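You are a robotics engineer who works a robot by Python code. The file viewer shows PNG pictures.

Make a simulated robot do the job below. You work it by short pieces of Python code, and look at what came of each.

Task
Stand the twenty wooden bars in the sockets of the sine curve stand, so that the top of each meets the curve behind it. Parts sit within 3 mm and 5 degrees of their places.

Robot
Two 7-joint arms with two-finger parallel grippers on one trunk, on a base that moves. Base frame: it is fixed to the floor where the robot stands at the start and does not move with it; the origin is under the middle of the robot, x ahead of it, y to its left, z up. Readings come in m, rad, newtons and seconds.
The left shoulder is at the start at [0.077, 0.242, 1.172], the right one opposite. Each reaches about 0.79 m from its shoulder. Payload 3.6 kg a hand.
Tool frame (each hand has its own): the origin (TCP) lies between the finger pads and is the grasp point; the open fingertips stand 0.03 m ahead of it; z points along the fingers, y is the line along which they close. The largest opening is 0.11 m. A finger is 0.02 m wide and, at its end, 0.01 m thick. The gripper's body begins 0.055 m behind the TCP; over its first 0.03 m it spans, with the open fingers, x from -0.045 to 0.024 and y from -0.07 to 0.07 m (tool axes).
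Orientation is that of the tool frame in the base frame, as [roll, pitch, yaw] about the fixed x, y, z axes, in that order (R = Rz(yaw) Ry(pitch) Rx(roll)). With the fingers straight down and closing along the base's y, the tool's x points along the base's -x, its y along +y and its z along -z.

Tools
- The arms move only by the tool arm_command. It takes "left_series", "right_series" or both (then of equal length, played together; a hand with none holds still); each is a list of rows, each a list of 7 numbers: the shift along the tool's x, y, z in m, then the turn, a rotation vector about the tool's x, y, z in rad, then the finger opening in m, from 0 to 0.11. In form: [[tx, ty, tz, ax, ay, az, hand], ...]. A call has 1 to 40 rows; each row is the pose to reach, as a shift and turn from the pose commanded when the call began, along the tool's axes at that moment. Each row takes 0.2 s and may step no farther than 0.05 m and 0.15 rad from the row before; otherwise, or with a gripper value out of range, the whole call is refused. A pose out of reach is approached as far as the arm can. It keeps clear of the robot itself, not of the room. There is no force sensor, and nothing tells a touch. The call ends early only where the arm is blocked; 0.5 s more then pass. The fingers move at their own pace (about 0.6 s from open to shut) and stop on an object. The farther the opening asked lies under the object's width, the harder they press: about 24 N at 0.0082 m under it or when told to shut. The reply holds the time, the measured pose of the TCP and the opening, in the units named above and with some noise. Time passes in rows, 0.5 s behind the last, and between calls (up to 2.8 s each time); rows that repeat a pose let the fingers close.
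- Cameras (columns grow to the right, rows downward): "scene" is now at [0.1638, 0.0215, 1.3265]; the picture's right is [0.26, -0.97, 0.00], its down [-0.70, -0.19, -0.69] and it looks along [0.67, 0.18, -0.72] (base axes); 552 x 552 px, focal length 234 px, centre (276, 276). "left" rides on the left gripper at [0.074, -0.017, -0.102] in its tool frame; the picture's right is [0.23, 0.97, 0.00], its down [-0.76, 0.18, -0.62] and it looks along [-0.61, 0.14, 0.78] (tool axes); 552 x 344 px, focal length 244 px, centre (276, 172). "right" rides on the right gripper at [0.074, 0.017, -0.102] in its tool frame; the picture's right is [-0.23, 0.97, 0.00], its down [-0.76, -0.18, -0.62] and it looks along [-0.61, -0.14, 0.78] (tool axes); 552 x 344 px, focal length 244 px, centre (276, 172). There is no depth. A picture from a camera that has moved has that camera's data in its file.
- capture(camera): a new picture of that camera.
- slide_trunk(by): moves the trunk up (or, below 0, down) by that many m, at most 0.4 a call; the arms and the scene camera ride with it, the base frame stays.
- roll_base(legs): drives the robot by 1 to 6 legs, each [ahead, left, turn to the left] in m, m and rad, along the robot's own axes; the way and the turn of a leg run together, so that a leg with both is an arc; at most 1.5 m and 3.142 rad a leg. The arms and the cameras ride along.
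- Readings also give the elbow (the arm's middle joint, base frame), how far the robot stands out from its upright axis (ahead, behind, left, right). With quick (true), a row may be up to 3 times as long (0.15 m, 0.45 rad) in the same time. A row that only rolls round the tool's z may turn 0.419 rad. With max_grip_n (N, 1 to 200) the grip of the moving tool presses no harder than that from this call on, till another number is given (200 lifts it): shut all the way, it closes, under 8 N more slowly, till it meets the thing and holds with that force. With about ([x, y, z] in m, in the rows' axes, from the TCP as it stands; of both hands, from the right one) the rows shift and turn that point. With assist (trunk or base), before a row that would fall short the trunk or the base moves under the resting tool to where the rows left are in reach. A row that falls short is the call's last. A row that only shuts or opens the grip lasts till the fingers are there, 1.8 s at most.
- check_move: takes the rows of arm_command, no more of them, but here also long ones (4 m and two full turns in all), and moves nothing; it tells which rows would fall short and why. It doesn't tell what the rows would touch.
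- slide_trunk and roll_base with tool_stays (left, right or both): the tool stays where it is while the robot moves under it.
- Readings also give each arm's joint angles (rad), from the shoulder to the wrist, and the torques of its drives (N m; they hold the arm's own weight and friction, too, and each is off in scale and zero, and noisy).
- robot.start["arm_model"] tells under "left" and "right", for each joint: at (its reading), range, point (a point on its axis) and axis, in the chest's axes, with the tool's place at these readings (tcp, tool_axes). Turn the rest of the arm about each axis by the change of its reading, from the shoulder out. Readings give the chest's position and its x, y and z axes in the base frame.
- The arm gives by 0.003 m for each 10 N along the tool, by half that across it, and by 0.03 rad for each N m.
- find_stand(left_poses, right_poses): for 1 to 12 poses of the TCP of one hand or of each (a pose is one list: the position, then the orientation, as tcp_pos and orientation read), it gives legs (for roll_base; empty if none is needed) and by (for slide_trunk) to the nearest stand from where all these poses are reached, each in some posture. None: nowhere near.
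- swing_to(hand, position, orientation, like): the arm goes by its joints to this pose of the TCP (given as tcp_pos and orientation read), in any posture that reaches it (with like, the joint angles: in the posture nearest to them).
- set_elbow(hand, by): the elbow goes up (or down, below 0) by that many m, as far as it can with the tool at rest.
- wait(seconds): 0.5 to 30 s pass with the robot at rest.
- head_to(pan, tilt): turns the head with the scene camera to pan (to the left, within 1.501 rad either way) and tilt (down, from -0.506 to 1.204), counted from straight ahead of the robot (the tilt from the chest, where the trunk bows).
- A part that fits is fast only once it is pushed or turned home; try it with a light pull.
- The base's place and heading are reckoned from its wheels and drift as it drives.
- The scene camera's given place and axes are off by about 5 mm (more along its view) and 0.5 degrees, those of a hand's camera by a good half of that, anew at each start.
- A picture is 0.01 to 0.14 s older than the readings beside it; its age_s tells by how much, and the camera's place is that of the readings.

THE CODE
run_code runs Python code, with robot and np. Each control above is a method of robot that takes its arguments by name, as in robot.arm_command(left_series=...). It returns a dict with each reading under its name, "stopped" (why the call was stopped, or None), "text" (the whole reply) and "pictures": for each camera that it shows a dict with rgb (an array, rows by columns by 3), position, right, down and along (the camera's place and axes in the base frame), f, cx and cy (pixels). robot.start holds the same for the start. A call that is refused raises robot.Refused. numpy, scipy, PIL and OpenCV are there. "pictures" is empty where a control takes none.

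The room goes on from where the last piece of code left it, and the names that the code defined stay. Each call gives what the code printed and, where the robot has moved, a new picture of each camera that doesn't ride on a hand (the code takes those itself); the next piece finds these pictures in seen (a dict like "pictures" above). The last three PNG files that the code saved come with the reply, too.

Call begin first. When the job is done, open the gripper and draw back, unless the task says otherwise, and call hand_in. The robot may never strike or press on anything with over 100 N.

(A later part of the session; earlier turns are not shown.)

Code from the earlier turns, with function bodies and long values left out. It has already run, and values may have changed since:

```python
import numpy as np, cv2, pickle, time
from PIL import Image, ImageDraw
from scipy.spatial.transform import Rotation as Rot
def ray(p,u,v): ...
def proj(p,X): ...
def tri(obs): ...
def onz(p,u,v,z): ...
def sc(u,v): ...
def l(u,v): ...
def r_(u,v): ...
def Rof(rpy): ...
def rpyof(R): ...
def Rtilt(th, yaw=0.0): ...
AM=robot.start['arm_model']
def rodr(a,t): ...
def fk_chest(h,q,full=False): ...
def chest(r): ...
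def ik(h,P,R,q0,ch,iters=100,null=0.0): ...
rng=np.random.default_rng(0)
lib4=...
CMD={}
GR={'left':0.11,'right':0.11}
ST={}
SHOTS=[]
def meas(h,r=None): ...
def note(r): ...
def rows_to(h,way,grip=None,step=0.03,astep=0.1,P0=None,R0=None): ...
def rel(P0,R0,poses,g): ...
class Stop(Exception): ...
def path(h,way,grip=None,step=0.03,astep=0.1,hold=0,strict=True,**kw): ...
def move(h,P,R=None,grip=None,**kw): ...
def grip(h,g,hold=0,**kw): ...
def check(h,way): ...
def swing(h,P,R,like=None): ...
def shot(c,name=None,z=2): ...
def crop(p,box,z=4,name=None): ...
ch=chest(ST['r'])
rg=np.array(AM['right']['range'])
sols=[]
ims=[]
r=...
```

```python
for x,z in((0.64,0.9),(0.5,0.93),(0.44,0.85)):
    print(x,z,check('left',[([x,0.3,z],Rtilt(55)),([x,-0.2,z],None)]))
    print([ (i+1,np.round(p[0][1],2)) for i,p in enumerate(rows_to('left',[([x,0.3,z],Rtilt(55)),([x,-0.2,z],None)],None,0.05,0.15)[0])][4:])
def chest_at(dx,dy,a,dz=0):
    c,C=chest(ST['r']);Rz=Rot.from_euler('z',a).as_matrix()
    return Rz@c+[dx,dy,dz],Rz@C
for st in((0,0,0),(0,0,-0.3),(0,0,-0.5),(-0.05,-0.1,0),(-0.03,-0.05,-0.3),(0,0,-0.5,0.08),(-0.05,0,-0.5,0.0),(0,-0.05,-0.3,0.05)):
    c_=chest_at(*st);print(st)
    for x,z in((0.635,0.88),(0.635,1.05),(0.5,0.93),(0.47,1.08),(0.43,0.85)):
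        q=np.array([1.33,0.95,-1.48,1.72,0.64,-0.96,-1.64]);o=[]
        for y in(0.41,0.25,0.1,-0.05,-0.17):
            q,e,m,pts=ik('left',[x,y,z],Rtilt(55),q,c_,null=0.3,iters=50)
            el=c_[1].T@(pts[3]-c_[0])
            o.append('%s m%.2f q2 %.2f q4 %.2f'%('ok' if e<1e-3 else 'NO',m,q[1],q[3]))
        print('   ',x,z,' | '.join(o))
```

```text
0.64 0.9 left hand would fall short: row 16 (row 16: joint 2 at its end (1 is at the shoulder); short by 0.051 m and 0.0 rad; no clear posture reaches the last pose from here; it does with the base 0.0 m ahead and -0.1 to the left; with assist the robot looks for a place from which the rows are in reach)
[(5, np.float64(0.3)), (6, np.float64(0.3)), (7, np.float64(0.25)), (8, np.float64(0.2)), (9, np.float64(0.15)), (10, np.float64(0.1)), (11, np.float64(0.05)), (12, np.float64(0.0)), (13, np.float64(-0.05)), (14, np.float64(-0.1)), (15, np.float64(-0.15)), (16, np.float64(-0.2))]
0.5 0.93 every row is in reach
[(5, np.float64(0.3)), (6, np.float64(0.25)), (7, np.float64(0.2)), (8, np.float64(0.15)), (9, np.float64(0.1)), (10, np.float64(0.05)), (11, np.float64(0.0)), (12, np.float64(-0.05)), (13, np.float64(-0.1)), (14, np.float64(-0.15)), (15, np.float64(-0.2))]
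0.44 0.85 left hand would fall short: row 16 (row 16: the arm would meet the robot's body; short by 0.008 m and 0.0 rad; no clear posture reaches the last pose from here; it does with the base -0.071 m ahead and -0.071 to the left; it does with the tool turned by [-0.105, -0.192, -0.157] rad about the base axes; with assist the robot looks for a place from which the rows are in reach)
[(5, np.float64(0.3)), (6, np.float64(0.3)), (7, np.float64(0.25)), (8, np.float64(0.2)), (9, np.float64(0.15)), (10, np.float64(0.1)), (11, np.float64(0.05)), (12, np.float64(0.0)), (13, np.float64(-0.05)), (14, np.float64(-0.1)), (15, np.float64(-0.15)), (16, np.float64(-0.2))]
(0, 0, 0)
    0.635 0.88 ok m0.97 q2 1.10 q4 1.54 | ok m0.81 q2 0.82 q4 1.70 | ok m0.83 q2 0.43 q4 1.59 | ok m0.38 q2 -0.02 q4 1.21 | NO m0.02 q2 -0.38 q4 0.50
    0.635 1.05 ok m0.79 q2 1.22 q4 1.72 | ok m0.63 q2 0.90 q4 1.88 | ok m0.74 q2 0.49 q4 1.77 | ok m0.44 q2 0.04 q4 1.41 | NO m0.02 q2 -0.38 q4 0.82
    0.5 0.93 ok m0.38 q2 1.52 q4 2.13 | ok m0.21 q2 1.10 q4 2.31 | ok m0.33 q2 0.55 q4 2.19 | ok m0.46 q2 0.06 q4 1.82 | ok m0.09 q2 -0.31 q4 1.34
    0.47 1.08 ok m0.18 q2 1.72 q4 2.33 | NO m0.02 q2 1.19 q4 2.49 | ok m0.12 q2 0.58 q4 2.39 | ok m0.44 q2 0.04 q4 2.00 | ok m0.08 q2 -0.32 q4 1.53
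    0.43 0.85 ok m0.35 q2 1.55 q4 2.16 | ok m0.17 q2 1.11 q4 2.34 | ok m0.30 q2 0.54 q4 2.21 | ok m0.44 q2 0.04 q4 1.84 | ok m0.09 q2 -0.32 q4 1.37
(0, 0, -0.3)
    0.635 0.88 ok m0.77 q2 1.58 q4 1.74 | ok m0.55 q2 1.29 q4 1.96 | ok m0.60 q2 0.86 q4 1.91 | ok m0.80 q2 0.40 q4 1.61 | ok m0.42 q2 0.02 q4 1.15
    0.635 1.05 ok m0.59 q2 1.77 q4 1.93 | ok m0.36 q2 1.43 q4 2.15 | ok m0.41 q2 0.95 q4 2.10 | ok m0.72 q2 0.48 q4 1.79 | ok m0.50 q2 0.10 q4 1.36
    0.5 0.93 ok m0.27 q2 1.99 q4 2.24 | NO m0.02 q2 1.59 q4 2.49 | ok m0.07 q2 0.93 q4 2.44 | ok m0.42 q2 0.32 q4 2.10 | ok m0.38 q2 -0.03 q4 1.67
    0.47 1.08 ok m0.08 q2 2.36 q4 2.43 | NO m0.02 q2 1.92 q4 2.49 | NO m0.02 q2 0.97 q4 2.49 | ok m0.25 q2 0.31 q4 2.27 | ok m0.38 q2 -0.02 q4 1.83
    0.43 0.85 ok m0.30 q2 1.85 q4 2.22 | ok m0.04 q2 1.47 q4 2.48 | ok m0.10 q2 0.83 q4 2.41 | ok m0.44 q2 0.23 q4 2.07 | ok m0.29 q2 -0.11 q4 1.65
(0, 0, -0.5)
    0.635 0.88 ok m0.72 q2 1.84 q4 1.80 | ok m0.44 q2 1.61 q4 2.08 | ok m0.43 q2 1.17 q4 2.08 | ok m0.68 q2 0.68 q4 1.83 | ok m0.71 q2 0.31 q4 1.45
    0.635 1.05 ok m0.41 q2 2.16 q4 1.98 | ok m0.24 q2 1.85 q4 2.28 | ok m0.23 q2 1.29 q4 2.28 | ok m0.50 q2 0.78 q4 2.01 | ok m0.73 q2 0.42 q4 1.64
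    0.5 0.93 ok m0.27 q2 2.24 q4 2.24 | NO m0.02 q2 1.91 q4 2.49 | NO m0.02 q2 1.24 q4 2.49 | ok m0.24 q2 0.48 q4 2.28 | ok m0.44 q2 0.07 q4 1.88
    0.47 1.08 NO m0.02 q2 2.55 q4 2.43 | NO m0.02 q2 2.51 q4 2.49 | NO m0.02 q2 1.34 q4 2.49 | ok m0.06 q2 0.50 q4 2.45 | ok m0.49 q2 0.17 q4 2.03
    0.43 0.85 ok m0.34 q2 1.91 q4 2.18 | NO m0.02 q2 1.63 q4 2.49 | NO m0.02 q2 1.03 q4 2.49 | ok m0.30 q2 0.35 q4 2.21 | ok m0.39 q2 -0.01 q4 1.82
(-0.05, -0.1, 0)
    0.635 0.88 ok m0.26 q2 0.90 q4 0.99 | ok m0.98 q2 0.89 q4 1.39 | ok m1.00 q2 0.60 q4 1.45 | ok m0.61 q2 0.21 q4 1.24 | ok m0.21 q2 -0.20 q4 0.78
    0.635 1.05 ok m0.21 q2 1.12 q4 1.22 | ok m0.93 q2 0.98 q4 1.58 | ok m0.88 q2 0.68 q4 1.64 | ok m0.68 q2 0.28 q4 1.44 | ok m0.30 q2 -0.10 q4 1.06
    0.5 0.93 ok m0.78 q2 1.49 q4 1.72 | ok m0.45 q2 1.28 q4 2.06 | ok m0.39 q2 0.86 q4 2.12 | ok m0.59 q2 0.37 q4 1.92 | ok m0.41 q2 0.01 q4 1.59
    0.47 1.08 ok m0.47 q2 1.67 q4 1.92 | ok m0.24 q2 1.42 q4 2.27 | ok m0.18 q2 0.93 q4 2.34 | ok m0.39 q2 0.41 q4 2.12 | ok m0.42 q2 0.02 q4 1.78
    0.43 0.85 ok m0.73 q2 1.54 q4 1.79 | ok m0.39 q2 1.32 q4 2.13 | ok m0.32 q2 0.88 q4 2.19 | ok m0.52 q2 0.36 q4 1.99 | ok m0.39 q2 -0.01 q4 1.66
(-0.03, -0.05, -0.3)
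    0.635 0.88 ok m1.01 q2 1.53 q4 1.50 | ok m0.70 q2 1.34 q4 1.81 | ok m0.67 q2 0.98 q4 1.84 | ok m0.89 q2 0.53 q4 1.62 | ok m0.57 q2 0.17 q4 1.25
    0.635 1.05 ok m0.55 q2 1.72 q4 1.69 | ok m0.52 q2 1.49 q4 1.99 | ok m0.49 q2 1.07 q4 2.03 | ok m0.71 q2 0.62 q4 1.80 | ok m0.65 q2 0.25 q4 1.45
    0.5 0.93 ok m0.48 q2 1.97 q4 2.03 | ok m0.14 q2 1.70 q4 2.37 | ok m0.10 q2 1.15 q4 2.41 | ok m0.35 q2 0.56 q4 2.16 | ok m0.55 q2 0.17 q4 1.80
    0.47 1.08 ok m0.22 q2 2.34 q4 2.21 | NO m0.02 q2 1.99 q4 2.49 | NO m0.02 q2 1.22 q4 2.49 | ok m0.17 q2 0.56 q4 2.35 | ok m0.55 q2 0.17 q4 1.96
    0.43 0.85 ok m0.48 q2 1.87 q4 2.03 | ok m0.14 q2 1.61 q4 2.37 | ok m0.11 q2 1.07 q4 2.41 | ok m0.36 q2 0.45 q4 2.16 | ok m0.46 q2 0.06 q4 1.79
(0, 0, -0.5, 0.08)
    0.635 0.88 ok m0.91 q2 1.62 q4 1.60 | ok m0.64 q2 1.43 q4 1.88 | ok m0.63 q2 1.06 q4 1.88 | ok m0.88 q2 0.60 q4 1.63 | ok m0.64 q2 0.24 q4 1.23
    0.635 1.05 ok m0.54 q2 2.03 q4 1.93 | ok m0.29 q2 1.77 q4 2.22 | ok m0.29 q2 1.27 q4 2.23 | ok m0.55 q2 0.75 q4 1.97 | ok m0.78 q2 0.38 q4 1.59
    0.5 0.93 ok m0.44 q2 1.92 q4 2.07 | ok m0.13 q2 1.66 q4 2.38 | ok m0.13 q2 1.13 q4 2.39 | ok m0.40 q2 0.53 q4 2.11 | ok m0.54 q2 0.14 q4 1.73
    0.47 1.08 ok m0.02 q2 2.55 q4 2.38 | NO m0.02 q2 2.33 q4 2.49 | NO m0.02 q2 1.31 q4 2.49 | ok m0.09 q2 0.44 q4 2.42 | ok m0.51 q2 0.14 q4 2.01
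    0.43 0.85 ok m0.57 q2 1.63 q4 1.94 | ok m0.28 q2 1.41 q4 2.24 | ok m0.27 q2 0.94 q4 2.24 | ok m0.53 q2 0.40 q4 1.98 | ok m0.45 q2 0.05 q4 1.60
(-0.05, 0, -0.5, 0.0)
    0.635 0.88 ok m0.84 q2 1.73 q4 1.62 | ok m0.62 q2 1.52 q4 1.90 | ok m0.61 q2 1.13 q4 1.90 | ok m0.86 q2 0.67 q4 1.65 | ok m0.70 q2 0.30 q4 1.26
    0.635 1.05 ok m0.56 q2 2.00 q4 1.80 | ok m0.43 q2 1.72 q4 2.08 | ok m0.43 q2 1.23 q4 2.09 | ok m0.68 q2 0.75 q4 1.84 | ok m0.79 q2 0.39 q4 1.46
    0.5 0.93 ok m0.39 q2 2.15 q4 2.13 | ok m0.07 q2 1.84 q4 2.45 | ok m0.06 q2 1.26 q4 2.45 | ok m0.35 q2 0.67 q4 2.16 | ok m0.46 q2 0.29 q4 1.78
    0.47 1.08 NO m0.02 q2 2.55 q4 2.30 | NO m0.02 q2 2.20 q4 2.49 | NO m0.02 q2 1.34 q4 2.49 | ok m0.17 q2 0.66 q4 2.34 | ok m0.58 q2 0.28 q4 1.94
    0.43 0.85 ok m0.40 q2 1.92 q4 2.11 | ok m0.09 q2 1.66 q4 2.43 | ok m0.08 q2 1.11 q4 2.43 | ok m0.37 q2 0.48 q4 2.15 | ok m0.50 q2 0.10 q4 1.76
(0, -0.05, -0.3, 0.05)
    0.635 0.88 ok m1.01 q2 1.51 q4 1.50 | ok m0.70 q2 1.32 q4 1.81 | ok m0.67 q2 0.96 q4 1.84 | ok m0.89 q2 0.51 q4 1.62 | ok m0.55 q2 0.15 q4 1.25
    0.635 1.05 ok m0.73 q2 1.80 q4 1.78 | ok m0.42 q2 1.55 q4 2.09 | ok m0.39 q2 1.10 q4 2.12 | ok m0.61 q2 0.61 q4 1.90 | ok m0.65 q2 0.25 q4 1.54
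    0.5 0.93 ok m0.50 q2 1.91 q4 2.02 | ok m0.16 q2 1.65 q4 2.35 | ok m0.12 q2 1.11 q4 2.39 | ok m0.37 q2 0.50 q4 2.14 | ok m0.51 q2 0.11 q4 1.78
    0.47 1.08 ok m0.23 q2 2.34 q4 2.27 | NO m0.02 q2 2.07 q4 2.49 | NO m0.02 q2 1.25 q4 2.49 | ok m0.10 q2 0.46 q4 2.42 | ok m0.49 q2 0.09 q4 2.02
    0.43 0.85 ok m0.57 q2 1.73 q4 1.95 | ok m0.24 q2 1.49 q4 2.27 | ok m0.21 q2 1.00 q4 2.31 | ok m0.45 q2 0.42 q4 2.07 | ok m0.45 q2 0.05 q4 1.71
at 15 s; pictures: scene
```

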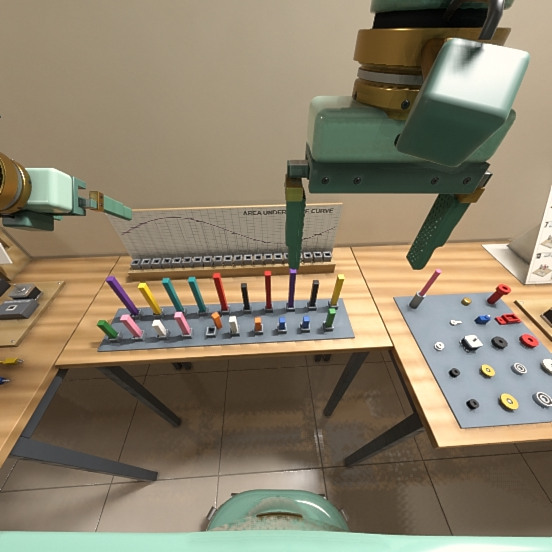

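```python
print(check('right',[([0.30,-0.36,1.22],None)]))
move('right',[0.30,-0.36,1.22])
r=note(robot.roll_base(legs=[[-0.05,-0.075,-0.15]]));print(r['text'])
r=note(robot.head_to(pan=0.4,tilt=0.7))
r=note(robot.wait(seconds=1));print(r['text'])
CMD['left']=meas('left');CMD['right']=meas('right')
```

```text
right hand would fall short: row 5, 6 (row 5: joint 1, 7 at its end (1 is at the shoulder); short by 0.014 m and 0.0 rad; another posture of the arm reaches the last pose; with assist the robot looks for a place from which the rows are in reach)
!! right stopped None err [ 0.0088  0.0602 -0.0057] 0.004
t: 17.6
left_tcp_pos: [0.5015, 0.3211, 1.1296]
left_orientation: [3.14, -0.786, 0.001]
left_gripper_width: 0.11
left_joint angles: [1.573, 1.271, -1.044, 2.239, 1.658, -1.712, -1.689]
left_joint torques: [7.99, 0.74, 5.25, -0.97, -0.62, -0.02, 0.04]
left_elbow: [0.1959, 0.5317, 1.1661]
right_tcp_pos: [0.3088, -0.2998, 1.2143]
right_orientation: [3.138, -0.002, -3.139]
right_gripper_width: 0.1101
r
Traceback (most recent call last):
  File "code10", line 3, in <module>
    move('right',[0.30,-0.36,1.22])
    ~~~~^^^^^^^^^^^^^^^^^^^^^^^^^^^
Stop
at 18 s; pictures: scene
```

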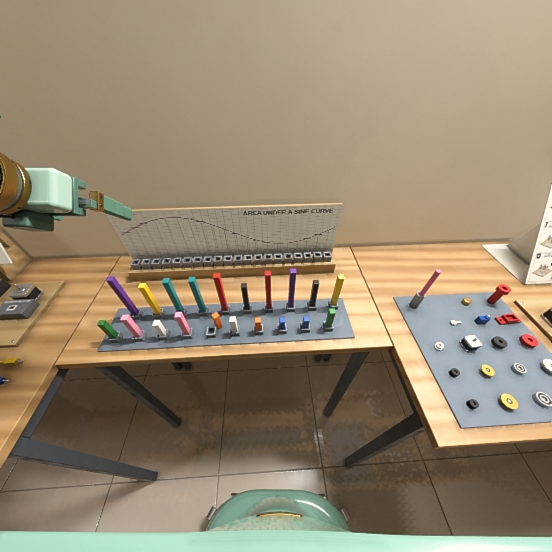

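```python
r=note(robot.roll_base(legs=[[-0.05,-0.075,-0.15]]));print(r['stopped'])
r=note(robot.head_to(pan=0.42,tilt=0.65))
r=note(robot.wait(seconds=1));print(r['text'])
CMD['left']=meas('left');CMD['right']=meas('right')
```

```text
None
t: 21.7
left_tcp_pos: [0.4889, 0.1712, 1.1306]
left_orientation: [3.142, -0.786, -0.15]
left_gripper_width: 0.11
left_joint angles: [1.574, 1.269, -1.045, 2.239, 1.658, -1.712, -1.689]
left_joint torques: [7.69, 1.33, 5.41, -0.77, -0.6, 0.1, -0.02]
left_elbow: [0.2156, 0.4258, 1.1683]
right_tcp_pos: [0.2057, -0.4135, 1.214]
right_orientation: [-3.14, -0.001, 2.992]
right_gripper_width: 0.1101
right_joint angles: [2.937, 1.154, -2.061, 2.166, -1.71, 2.346, -3.016]
right_joint torques: [6.13, -6.71, 4.51, -3.7, 0.01, 0.0, -0.04]
right_elbow: [0.0131, -0.6033, 1.3091]
trunk travel left (down, up): [-0.288, 0.475]
robot x, y, heading: [-0.054, -0.074, -0.154]
stands out: [0.53, 0.316, 0.603, 0.589]
chest position: [0.0022, -0.0791, 1.1749]
chest axes: [[0.9763, -0.1471, -0.1589], [0.149, 0.9888, 0.0], [0.1571, -0.0237, 0.9873]]
head pan, tilt: [0.421, 0.649]
at 22 s; pictures: scene
```

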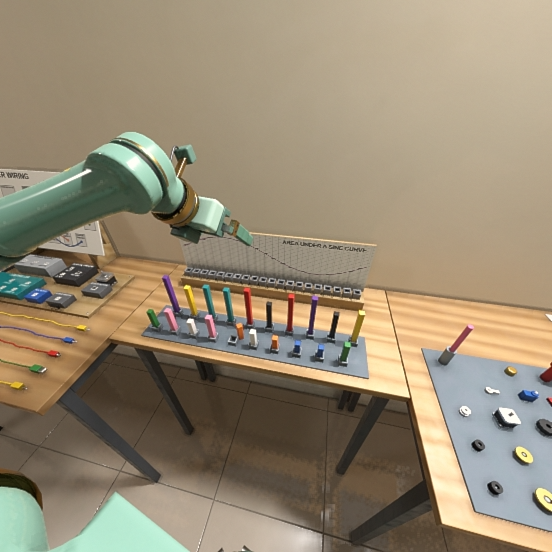

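```python
def settle(t=0.5): return note(robot.wait(seconds=t))
def look(P,R,name=None,**kw):
    move('left',P,R,**kw);settle();return shot('left',name)
def sheet(ps,name,cols=2,z=1.5,box=(0,0,552,240)):
    ims=[np.array(Image.fromarray(p['rgb']).crop(box).resize((int((box[2]-box[0])*z),int((box[3]-box[1])*z)),Image.LANCZOS)) for p in ps]
    while len(ims)%cols: ims.append(ims[0]*0)
    Image.fromarray(np.vstack([np.hstack(ims[i:i+cols]) for i in range(0,len(ims),cols)])).save(name)
move('left',[0.5,0.3,1.10],Rtilt(50))
B=[]
for y in(0.38,0.25,0.12,0.0,-0.12):
    B.append(look([0.57,y,1.04],Rtilt(52)));print(B[-1]['id'],meas('left')[0],ST['r']['left_joint angles'],ST['r']['chest position'])
sheet(B,'z.png')
```

```text
10 [0.5698 0.3802 1.0396] [1.265, 1.539, -1.138, 1.766, 1.323, -0.845, -2.339] [0.0022, -0.0791, 1.1749]
11 [0.5702 0.25   1.0411] [1.367, 1.332, -1.196, 1.997, 1.121, -1.21, -1.827] [0.0021, -0.0799, 1.173]
12 [0.5683 0.1217 1.0397] [1.408, 0.986, -1.218, 2.042, 1.1, -1.618, -1.468] [0.0021, -0.0799, 1.173]
13 [ 0.5697 -0.0004  1.0394] [1.457, 0.62, -1.276, 1.913, 1.122, -1.89, -1.234] [0.0021, -0.08, 1.173]
14 [ 0.5678 -0.1199  1.0388] [1.499, 0.248, -1.323, 1.625, 1.105, -1.983, -1.134] [0.0021, -0.0801, 1.173]
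at 34 s; pictures: scene, z.png
```

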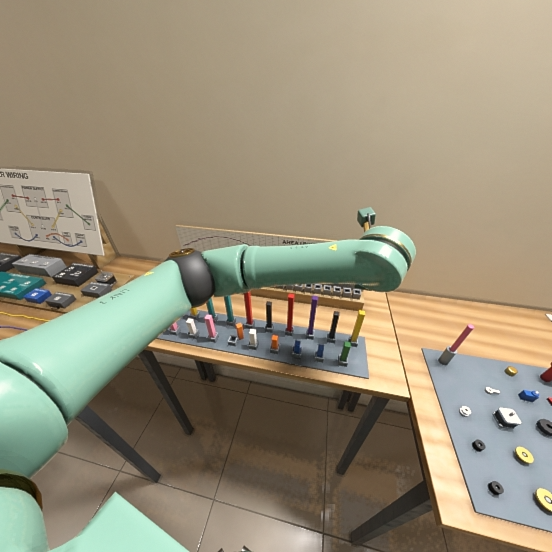

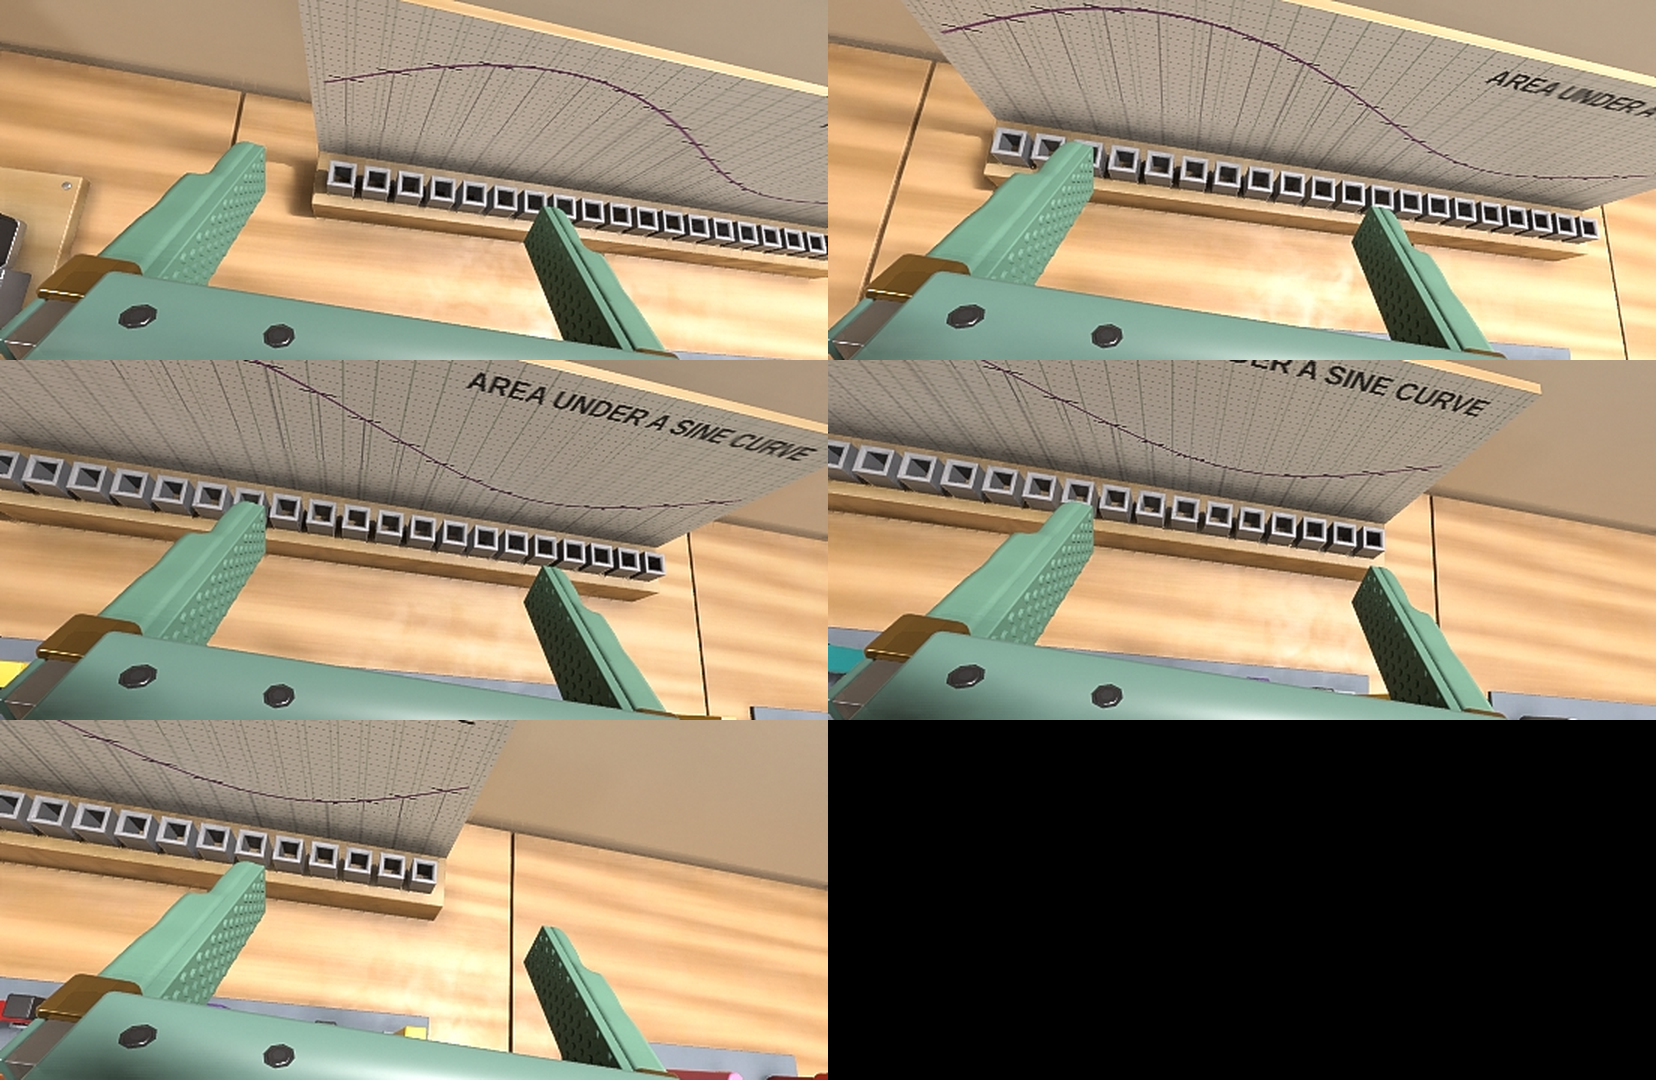

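```python
A=[]
for y in(-0.12,0.0,0.12,0.25,0.38):
    A.append(look([0.44,y,1.05],Rtilt(45)));print(A[-1]['id'],meas('left')[0],ST['r']['left_joint angles'],ST['r']['chest position'])
sheet(A,'z.png')
```

```text
15 [ 0.4395 -0.1211  1.0511] [1.635, 0.25, -1.436, 2.011, 1.691, -2.447, -0.49] [0.0018, -0.0798, 1.1742]
16 [0.4387 0.0011 1.051 ] [1.557, 0.656, -1.349, 2.328, 1.635, -2.367, -0.648] [0.002, -0.0794, 1.1764]
17 [0.4406 0.1213 1.0518] [1.375, 1.119, -1.115, 2.484, 1.473, -2.025, -1.101] [0.002, -0.079, 1.1753]
18 [0.4377 0.25   1.0517] [1.223, 1.658, -1.026, 2.435, 1.323, -1.335, -1.669] [0.0019, -0.0788, 1.1753]
19 [0.4382 0.3814 1.0485] [1.215, 1.948, -1.159, 2.164, 1.47, -0.827, -2.304] [0.0019, -0.0788, 1.1755]
at 43 s; pictures: scene, z.png
```

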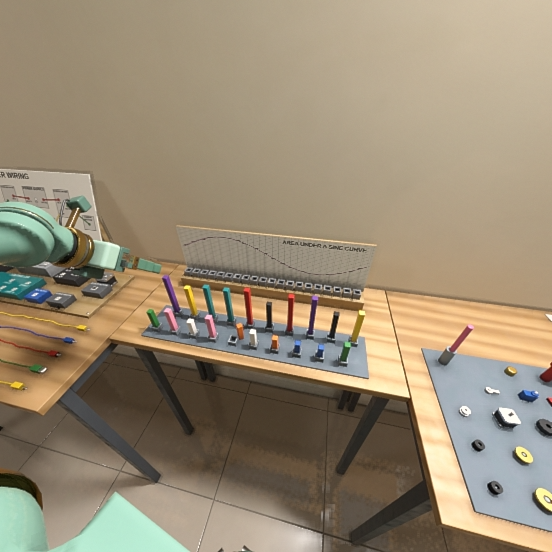

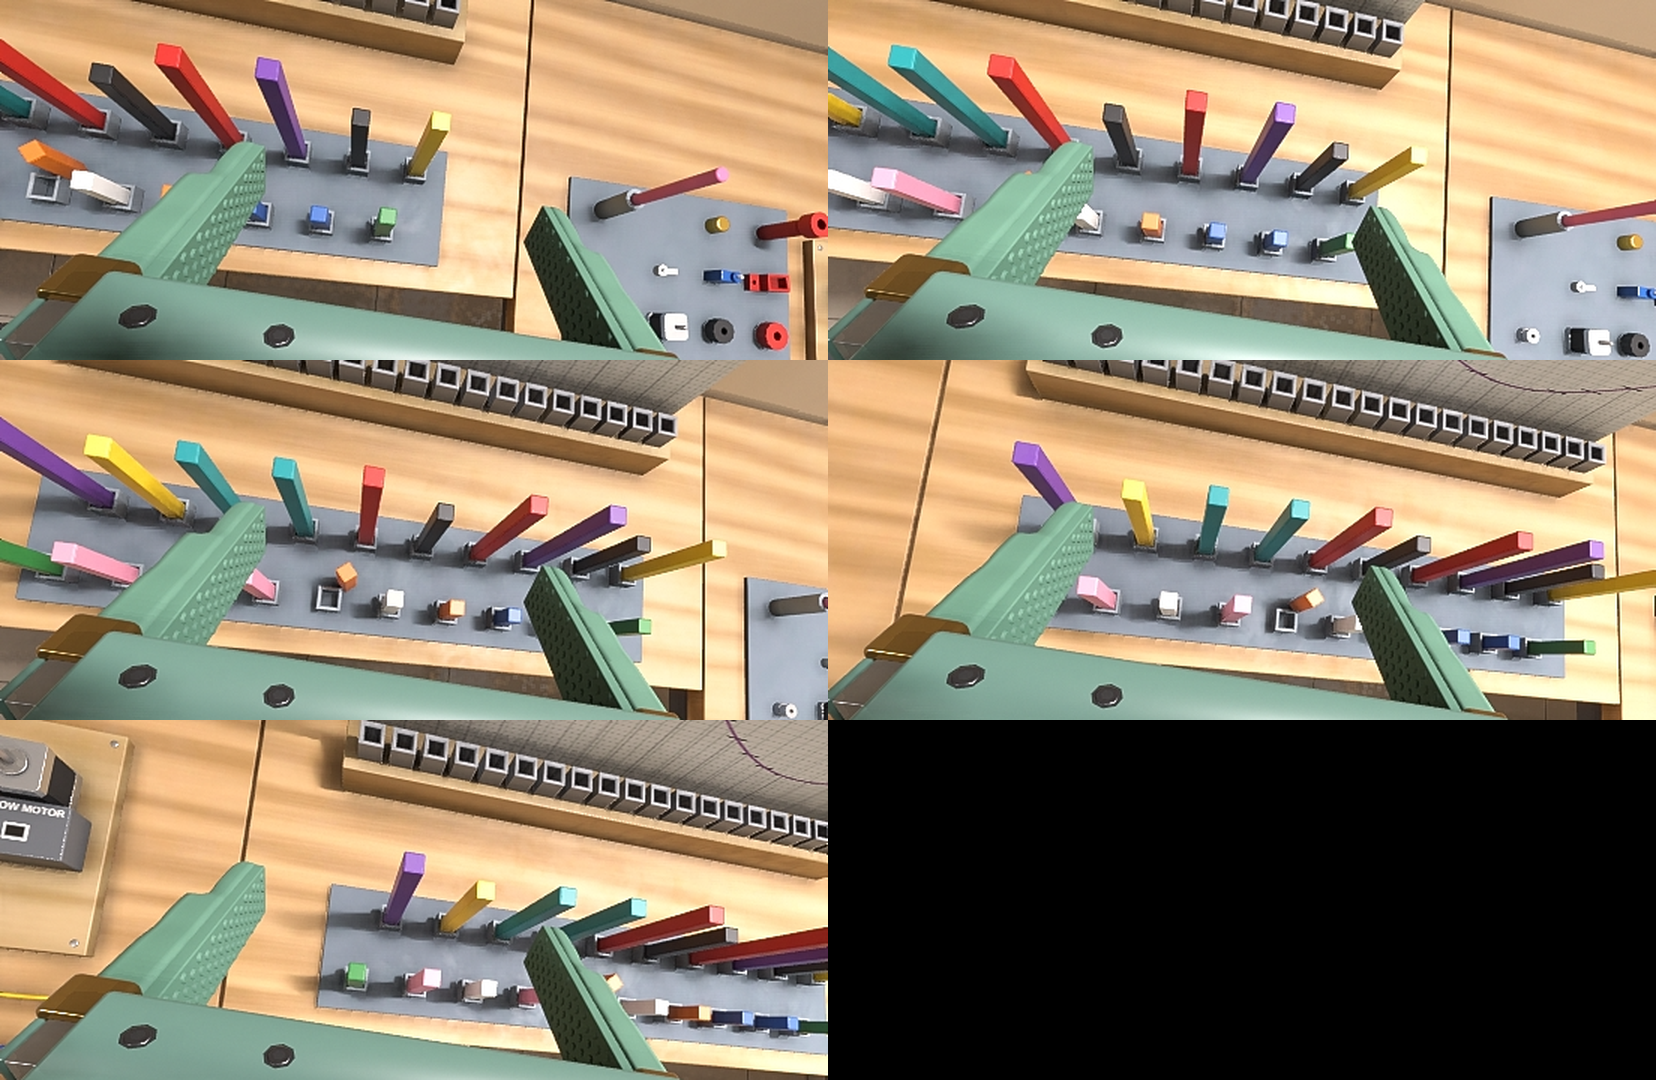

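```python
def T(lst,u,v):
    i=int(v//360)*2+int(u//828);return (lst[i],(u%828)/1.5,(v%360)/1.5)
def tt(n,*o): 
    X,e=tri(o);print(n,X,e);return X
s1=tt('sock1',T(B,341,174),T(B,1010,141),T(A,372,733))
s20=tt('sock20',T(B,1588,228),T(B,655,563),T(B,1373,539),T(B,424,870),T(A,1393,32),T(A,667,425),T(A,1597,453))
print((s1-s20)/19)
tt('purple L',T(A,1025,452),T(A,414,860))
tt('yellow L',T(A,97,445),T(A,1133,489),T(A,485,888))
tt('teal1',T(A,187,451),T(A,1219,494),T(A,567,895))
tt('teal2',T(A,903,56),T(A,285,467),T(A,1299,508),T(A,638,906))
tt('red1',T(A,1001,65),T(A,374,476),T(A,1383,517),T(A,716,913))
tt('black1',T(A,101,72),T(A,1114,112),T(A,446,511),T(A,1423,543))
tt('red2',T(A,168,54),T(A,1197,100),T(A,539,504),T(A,1525,540))
tt('purple2',T(A,267,67),T(A,1286,112),T(A,618,514),T(A,1596,549))
tt('yellowR',T(A,441,120),T(A,1417,155),T(A,718,548))
tt('blue',T(A,319,213),T(A,1279,238))
tt('orange free',T(A,32,152),T(A,346,572),T(A,1315,597))
tt('empty holder',T(A,43,187),T(A,327,597),T(A,1286,620))
tt('mat NL',T(A,16,598),T(A,318,1006))
tt('mat FL',T(A,1022,496),T(A,331,885))
tt('mat NR',T(A,437,264),T(A,640,661),T(A,1564,676))
tt('board TR',T(B,1540,388),(SHOTS[9],341,204))
tt('base front top L',T(B,313,195),T(B,985,165),T(A,343,757))
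tt('curve start',T(B,325,82),T(B,942,32))
tt('curve end',T(B,740,500),T(B,1441,466),T(B,467,788))
sheet([B[0],B[4]],'z.png',cols=1,z=6,box=(100,70,380,150))
```

```text
sock1 [0.6722 0.4263 0.8643] [[0.5, -0.3], [-0.2, 0.1], [-0.3, 0.2]]
sock20 [ 0.711  -0.1423  0.8599] [[0.6, 0.3], [-0.9, 0.2], [-0.0, -0.4], [0.3, 0.6], [-0.3, 0.3], [0.4, 0.0], [0.2, -0.9]]
[-0.002   0.0299  0.0002]
purple L [0.5208 0.3771 0.9539] [[0.0, -1.0], [-0.2, 0.9]]
yellow L [0.5238 0.3197 0.9281] [[1.0, 0.0], [-1.2, -1.1], [0.4, 1.0]]
teal1 [0.5278 0.262  0.9399] [[0.8, 0.1], [-1.2, -0.4], [0.6, 0.4]]
teal2 [0.5318 0.2045 0.9391] [[0.9, -0.4], [-0.8, 0.4], [-0.0, -0.6], [0.2, 0.6]]
red1 [0.5355 0.1466 0.9479] [[0.7, 0.1], [-0.5, 0.2], [-0.3, -1.2], [0.4, 1.0]]
black1 [0.5395 0.089  0.9117] [[0.9, 1.0], [-0.6, -0.4], [-0.4, 0.1], [0.6, -0.4]]
red2 [0.5434 0.0309 0.9479] [[0.7, 1.3], [-0.6, -0.4], [-0.1, 0.2], [0.8, -0.8]]
purple2 [ 0.5475 -0.0271  0.9523] [[0.6, 1.6], [-0.8, -0.5], [-0.1, 0.2], [1.2, -0.9]]
yellowR [ 0.5561 -0.1429  0.9235] [[-0.3, 1.0], [0.3, -0.7], [0.1, -0.2]]
blue [ 0.4848 -0.0606  0.8512] [[-0.1, 0.7], [0.1, -0.6]]
orange free [0.4884 0.1573 0.861 ] [[-0.2, -0.3], [0.2, 0.1], [-0.2, 0.1]]
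empty holder [0.4683 0.1718 0.825 ] [[-0.5, -0.5], [0.6, 0.6], [-0.4, -0.2]]
mat NL [0.4214 0.432  0.8125] [[0.1, -0.6], [-0.1, 0.5]]
mat FL [0.5433 0.4425 0.8081] [[0.0, -0.4], [-0.1, 0.4]]
mat NR [ 0.4653 -0.1822  0.8029] [[-0.1, 0.4], [0.1, -0.3], [-0.0, -0.0]]
board TR [ 0.7613 -0.1781  0.9992] [[-0.1, 0.2], [0.0, -0.0]]
base front top L [0.6552 0.4492 0.8457] [[-0.1, -0.2], [-0.3, -0.3], [0.3, 0.5]]
curve start [0.6989 0.4412 0.9425] [[0.0, -0.1], [0.0, 0.1]]
curve end [ 0.7407 -0.1549  0.9368] [[0.1, 0.3], [-0.5, 0.1], [0.3, -0.5]]
at 43 s; pictures: z.png
```

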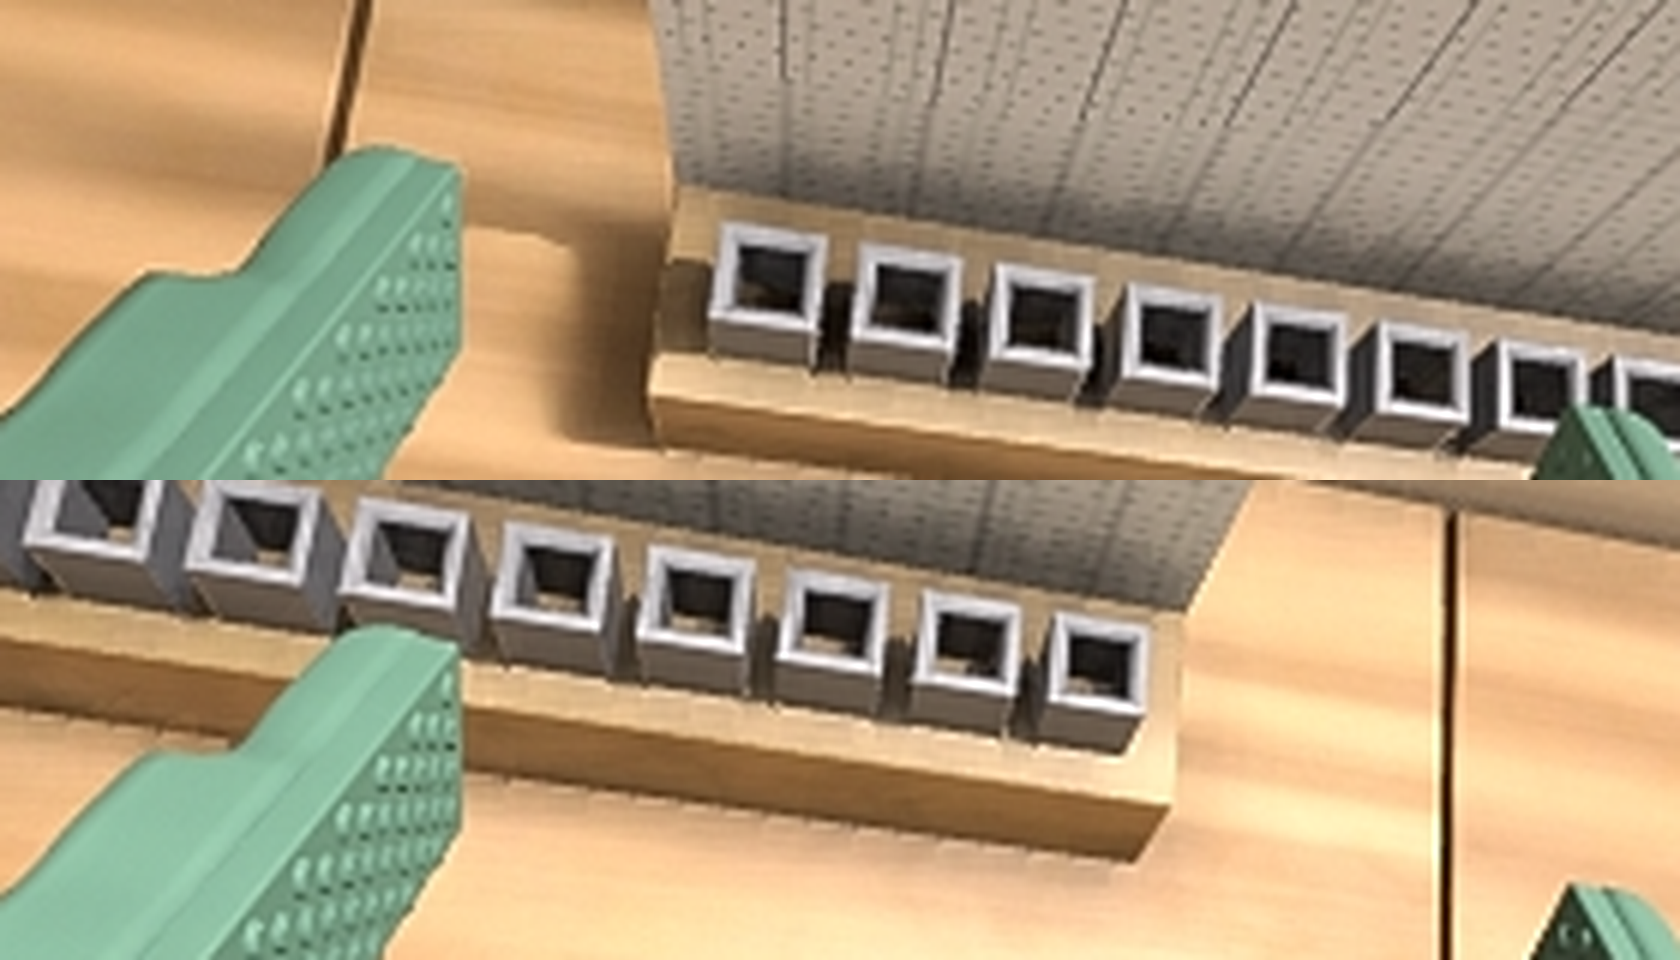

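```python
move('left',[0.46,0.25,1.16],Rtilt(60))
cam=shot('scene')['position'];print(cam)
body=np.array([0.40,0.08,1.22]);d=body-cam;d/=np.linalg.norm(d)
zt=np.cross(d,[0,0,1]);zt/=np.linalg.norm(zt);yt=-d;xt=np.cross(yt,zt)
Rs=np.c_[xt,yt,zt];Ps=body+zt*0.06;print(Rs,Ps)
print(check('left',[(Ps,Rs)]))
```

```text
[ 0.1145 -0.0595  1.3406]
[[ 0.3188 -0.84    0.439 ]
 [ 0.1558 -0.4104 -0.8985]
 [ 0.9349  0.3548  0.    ]] [0.4263 0.0261 1.22  ]
every row is in reach
at 45 s; pictures: scene
```

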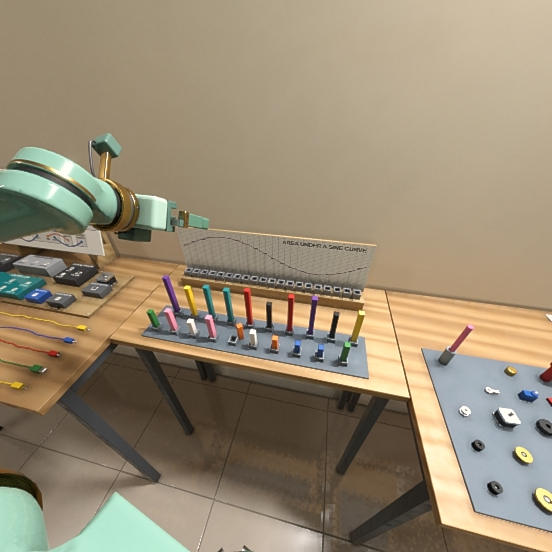

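```python
move('left',Ps,Rs,grip=0.02);settle()
def toolgrid(p,name,axes='xz',z=4,box=None,r0=(-0.1,0.14),r1=(-0.26,0.06),off=0):
    P,R=meas('left',p['r'])
    def pt(a,b):
        v=np.zeros(3);v['xyz'.index(axes[0])]=a;v['xyz'.index(axes[1])]=b
        v[[i for i in range(3) if 'xyz'[i] not in axes][0]]=off
        return proj(p,P+R@v)
    c=np.array([pt(a,b) for a in r0 for b in r1]);box=box or (int(c[:,0].min()),int(c[:,1].min()),int(c[:,0].max()),int(c[:,1].max()))
    im=crop(p,box,z);dr=ImageDraw.Draw(im);f=lambda a,b:tuple((pt(a,b)-box[:2])*z)
    for a in np.arange(r0[0],r0[1]+1e-6,0.02):
        dr.line([f(a,r1[0]),f(a,r1[1])],fill=(255,0,0) if abs(a)<1e-6 else (255,255,0),width=1);dr.text(f(a,r1[1]-0.015),'%d'%round(a*1000),fill=(0,0,255))
    for b in np.arange(r1[0],r1[1]+1e-6,0.02):
        dr.line([f(r0[0],b),f(r0[1],b)],fill=(255,0,0) if abs(b)<1e-6 else (255,255,0),width=1);dr.text(f(r0[0]+0.015,b),'%d'%round(b*1000),fill=(0,0,255))
    im.save(name)
p=shot('scene');toolgrid(p,'z.png');G1=p
pl=shot('left','left.png')
```

```text
at 48 s; pictures: scene, z.png, left.png
```

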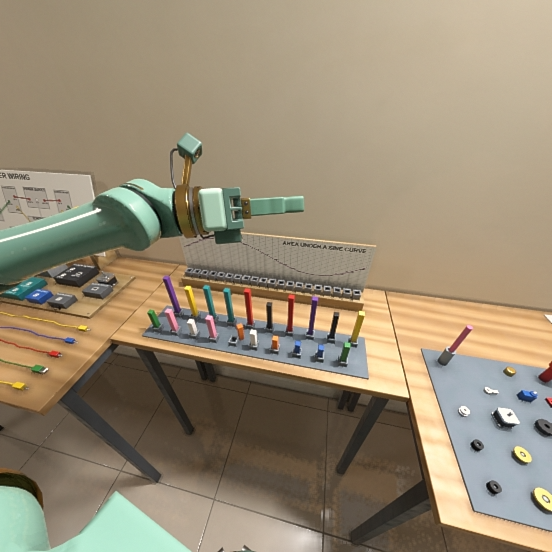

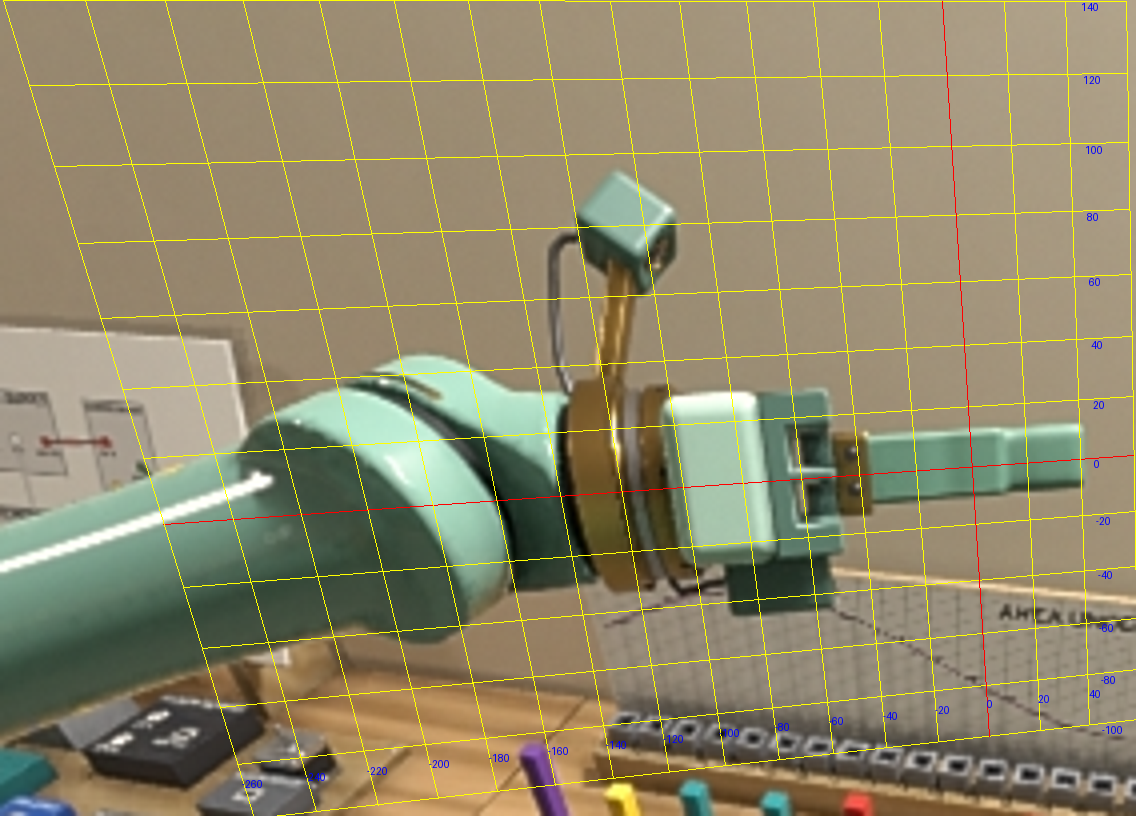

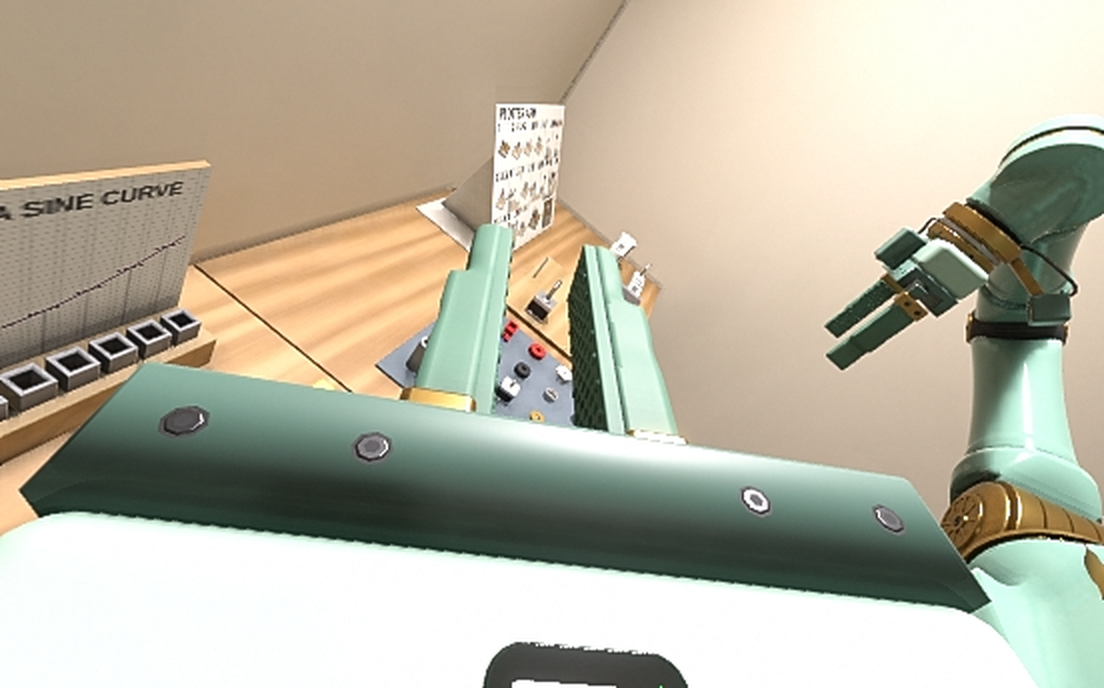

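```python
def rect(p,O,U,V,ur,vr,res=0.0002,interp=cv2.INTER_CUBIC):
    us=np.arange(ur[0],ur[1],res*np.sign(ur[1]-ur[0]));vs=np.arange(vr[0],vr[1],res*np.sign(vr[1]-vr[0]))
    X=np.asarray(O)+us[None,:,None]*np.asarray(U)+vs[:,None,None]*np.asarray(V)
    uv=(proj(p,X)-0.5).astype(np.float32)
    return cv2.remap(p['rgb'],uv[...,0],uv[...,1],interp),us,vs
def rectgrid(p,O,U,V,ur,vr,res=0.0002,g=0.01):
    im,us,vs=rect(p,O,U,V,ur,vr,res);im=Image.fromarray(im);dr=ImageDraw.Draw(im,'RGBA')
    for a in np.arange(np.ceil(min(ur)/g)*g,max(ur),g):
        i=np.argmin(abs(us-a));dr.line([(i,0),(i,im.height)],fill=(255,255,0,110));dr.text((i+2,2),'%d'%round(a*1000),fill=(255,0,0))
    for a in np.arange(np.ceil(min(vr)/g)*g,max(vr),g):
        i=np.argmin(abs(vs-a));dr.line([(0,i),(im.width,i)],fill=(255,255,0,110));dr.text((2,i+2),'%d'%round(a*1000),fill=(255,0,0))
    return im
P,R=meas('left',pl['r'])
rectgrid(pl,P+R[:,0]*0.009,R[:,1],R[:,2],(-0.04,0.04),(0.04,-0.05),0.0001,0.005).save('left.png')
R2=Rs@Rot.from_euler('z',-90,degrees=True).as_matrix()
print(R2,ST['r']['left_joint angles']);t=check('left',[(Ps,R2)]);print(t)
if 'every' in t:
    move('left',Ps,R2);settle();p=shot('scene');toolgrid(p,'z.png','yz',z=6,r0=(-0.08,0.08),r1=(-0.16,0.06))
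```

```text
[[ 0.84    0.3188  0.439 ]
 [ 0.4104  0.1558 -0.8985]
 [-0.3548  0.9349  0.    ]] [1.265, 1.325, -0.887, 2.321, 1.714, -0.281, -2.698]
every row is in reach
at 52 s; pictures: scene, left.png, z.png
```

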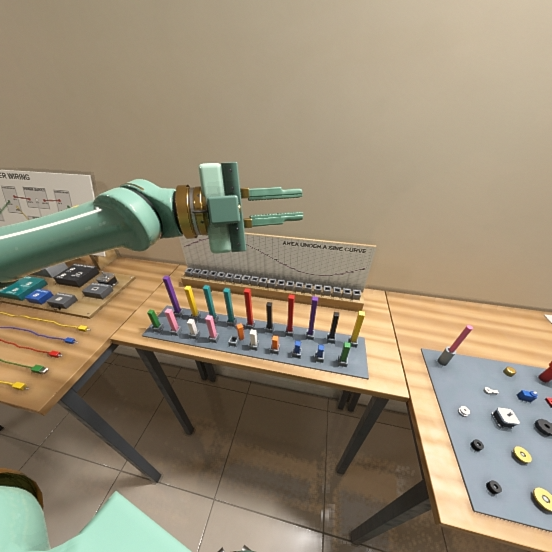

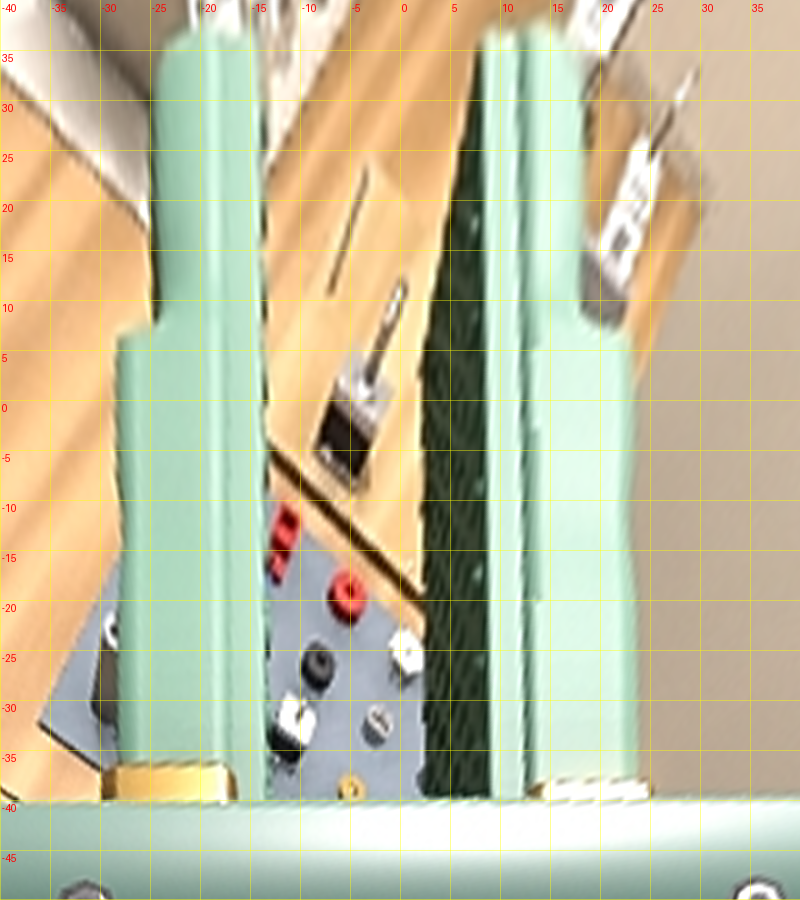

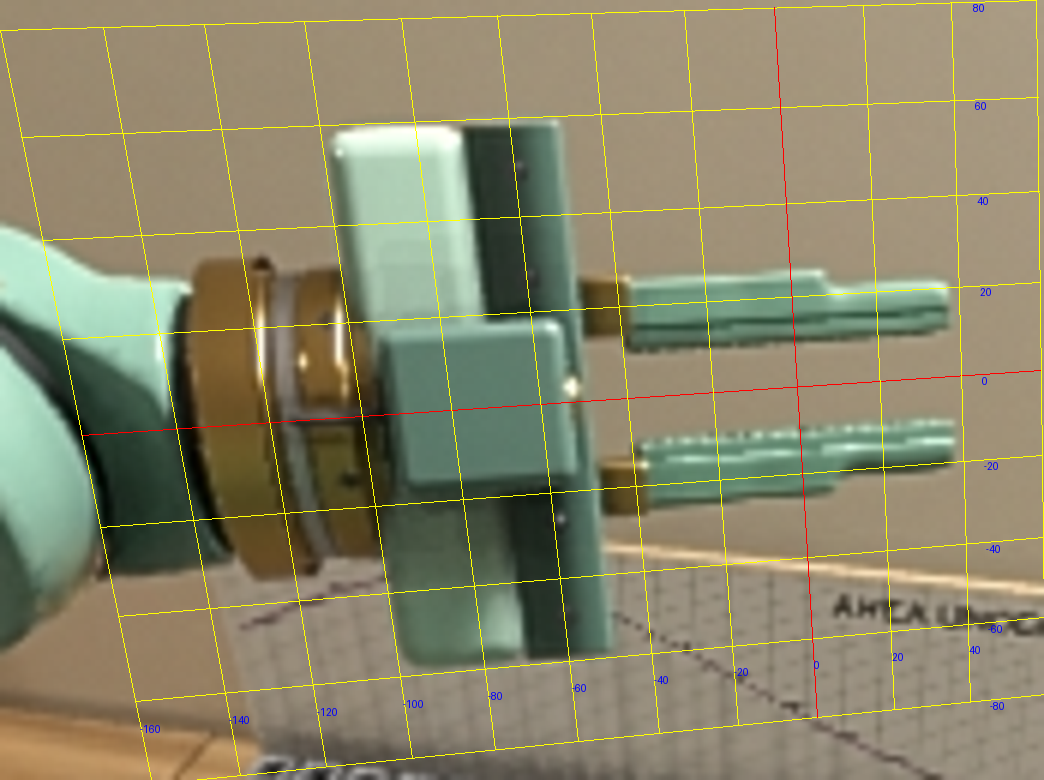

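```python
move('left',Ps,Rs,astep=0.14)
move('left',[0.50,0.25,1.14],Rtilt(55),grip=0.11)
WA=np.arctan2(0.711-0.6722,0.4263+0.1423);WO=np.array([0.6916,0.142,0]);print(np.degrees(WA))
RW=Rot.from_euler('z',WA).as_matrix()
def wb(x,y,z): return WO+RW@np.array([x,y,z])
def bw(P): return (np.asarray(P)-WO)@RW
def RT(th,yaw=0,roll=0): return RW@Rtilt(th,yaw)@Rot.from_euler('z',roll,degrees=True).as_matrix()
C=[]
for (x,y,z,th,yaw,roll) in[(-0.06,0.24,0.99,55,0,0),(-0.06,0.20,1.02,40,0,20),(-0.10,0.15,1.03,72,-20,0),(-0.06,0.10,0.99,55,0,0),(-0.07,0.05,1.02,50,25,-15),(-0.12,0.0,1.10,60,-25,20)]:
    C.append(look(wb(x,y,z),RT(th,yaw,roll)));print(C[-1]['id'],meas('left')[0]-CMD['left'][0],ST['r']['left_joint angles'])
sheet(C,'z.png')
```

```text
3.90368509824051
24 [0.0002 0.0009 0.0001] [1.178, 1.372, -1.145, 1.602, 1.042, -0.737, -2.182]
25 [-0.0007 -0.0006  0.0004] [1.384, 1.243, -1.136, 1.55, 1.445, -1.248, -2.571]
26 [ 0.0007 -0.0001 -0.0001] [0.977, 1.485, -1.037, 1.876, 0.457, -0.316, -1.927]
27 [ 0.0002 -0.0004 -0.0003] [1.159, 1.114, -1.063, 1.778, 0.862, -1.173, -1.773]
28 [-0.0019  0.0003 -0.0002] [1.262, 0.801, -1.009, 1.728, 1.077, -2.012, -0.909]
29 [-0.0013 -0.      0.0014] [1.356, 1.173, -1.042, 2.051, 1.166, -1.117, -2.423]
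at 73 s; pictures: scene, z.png
```

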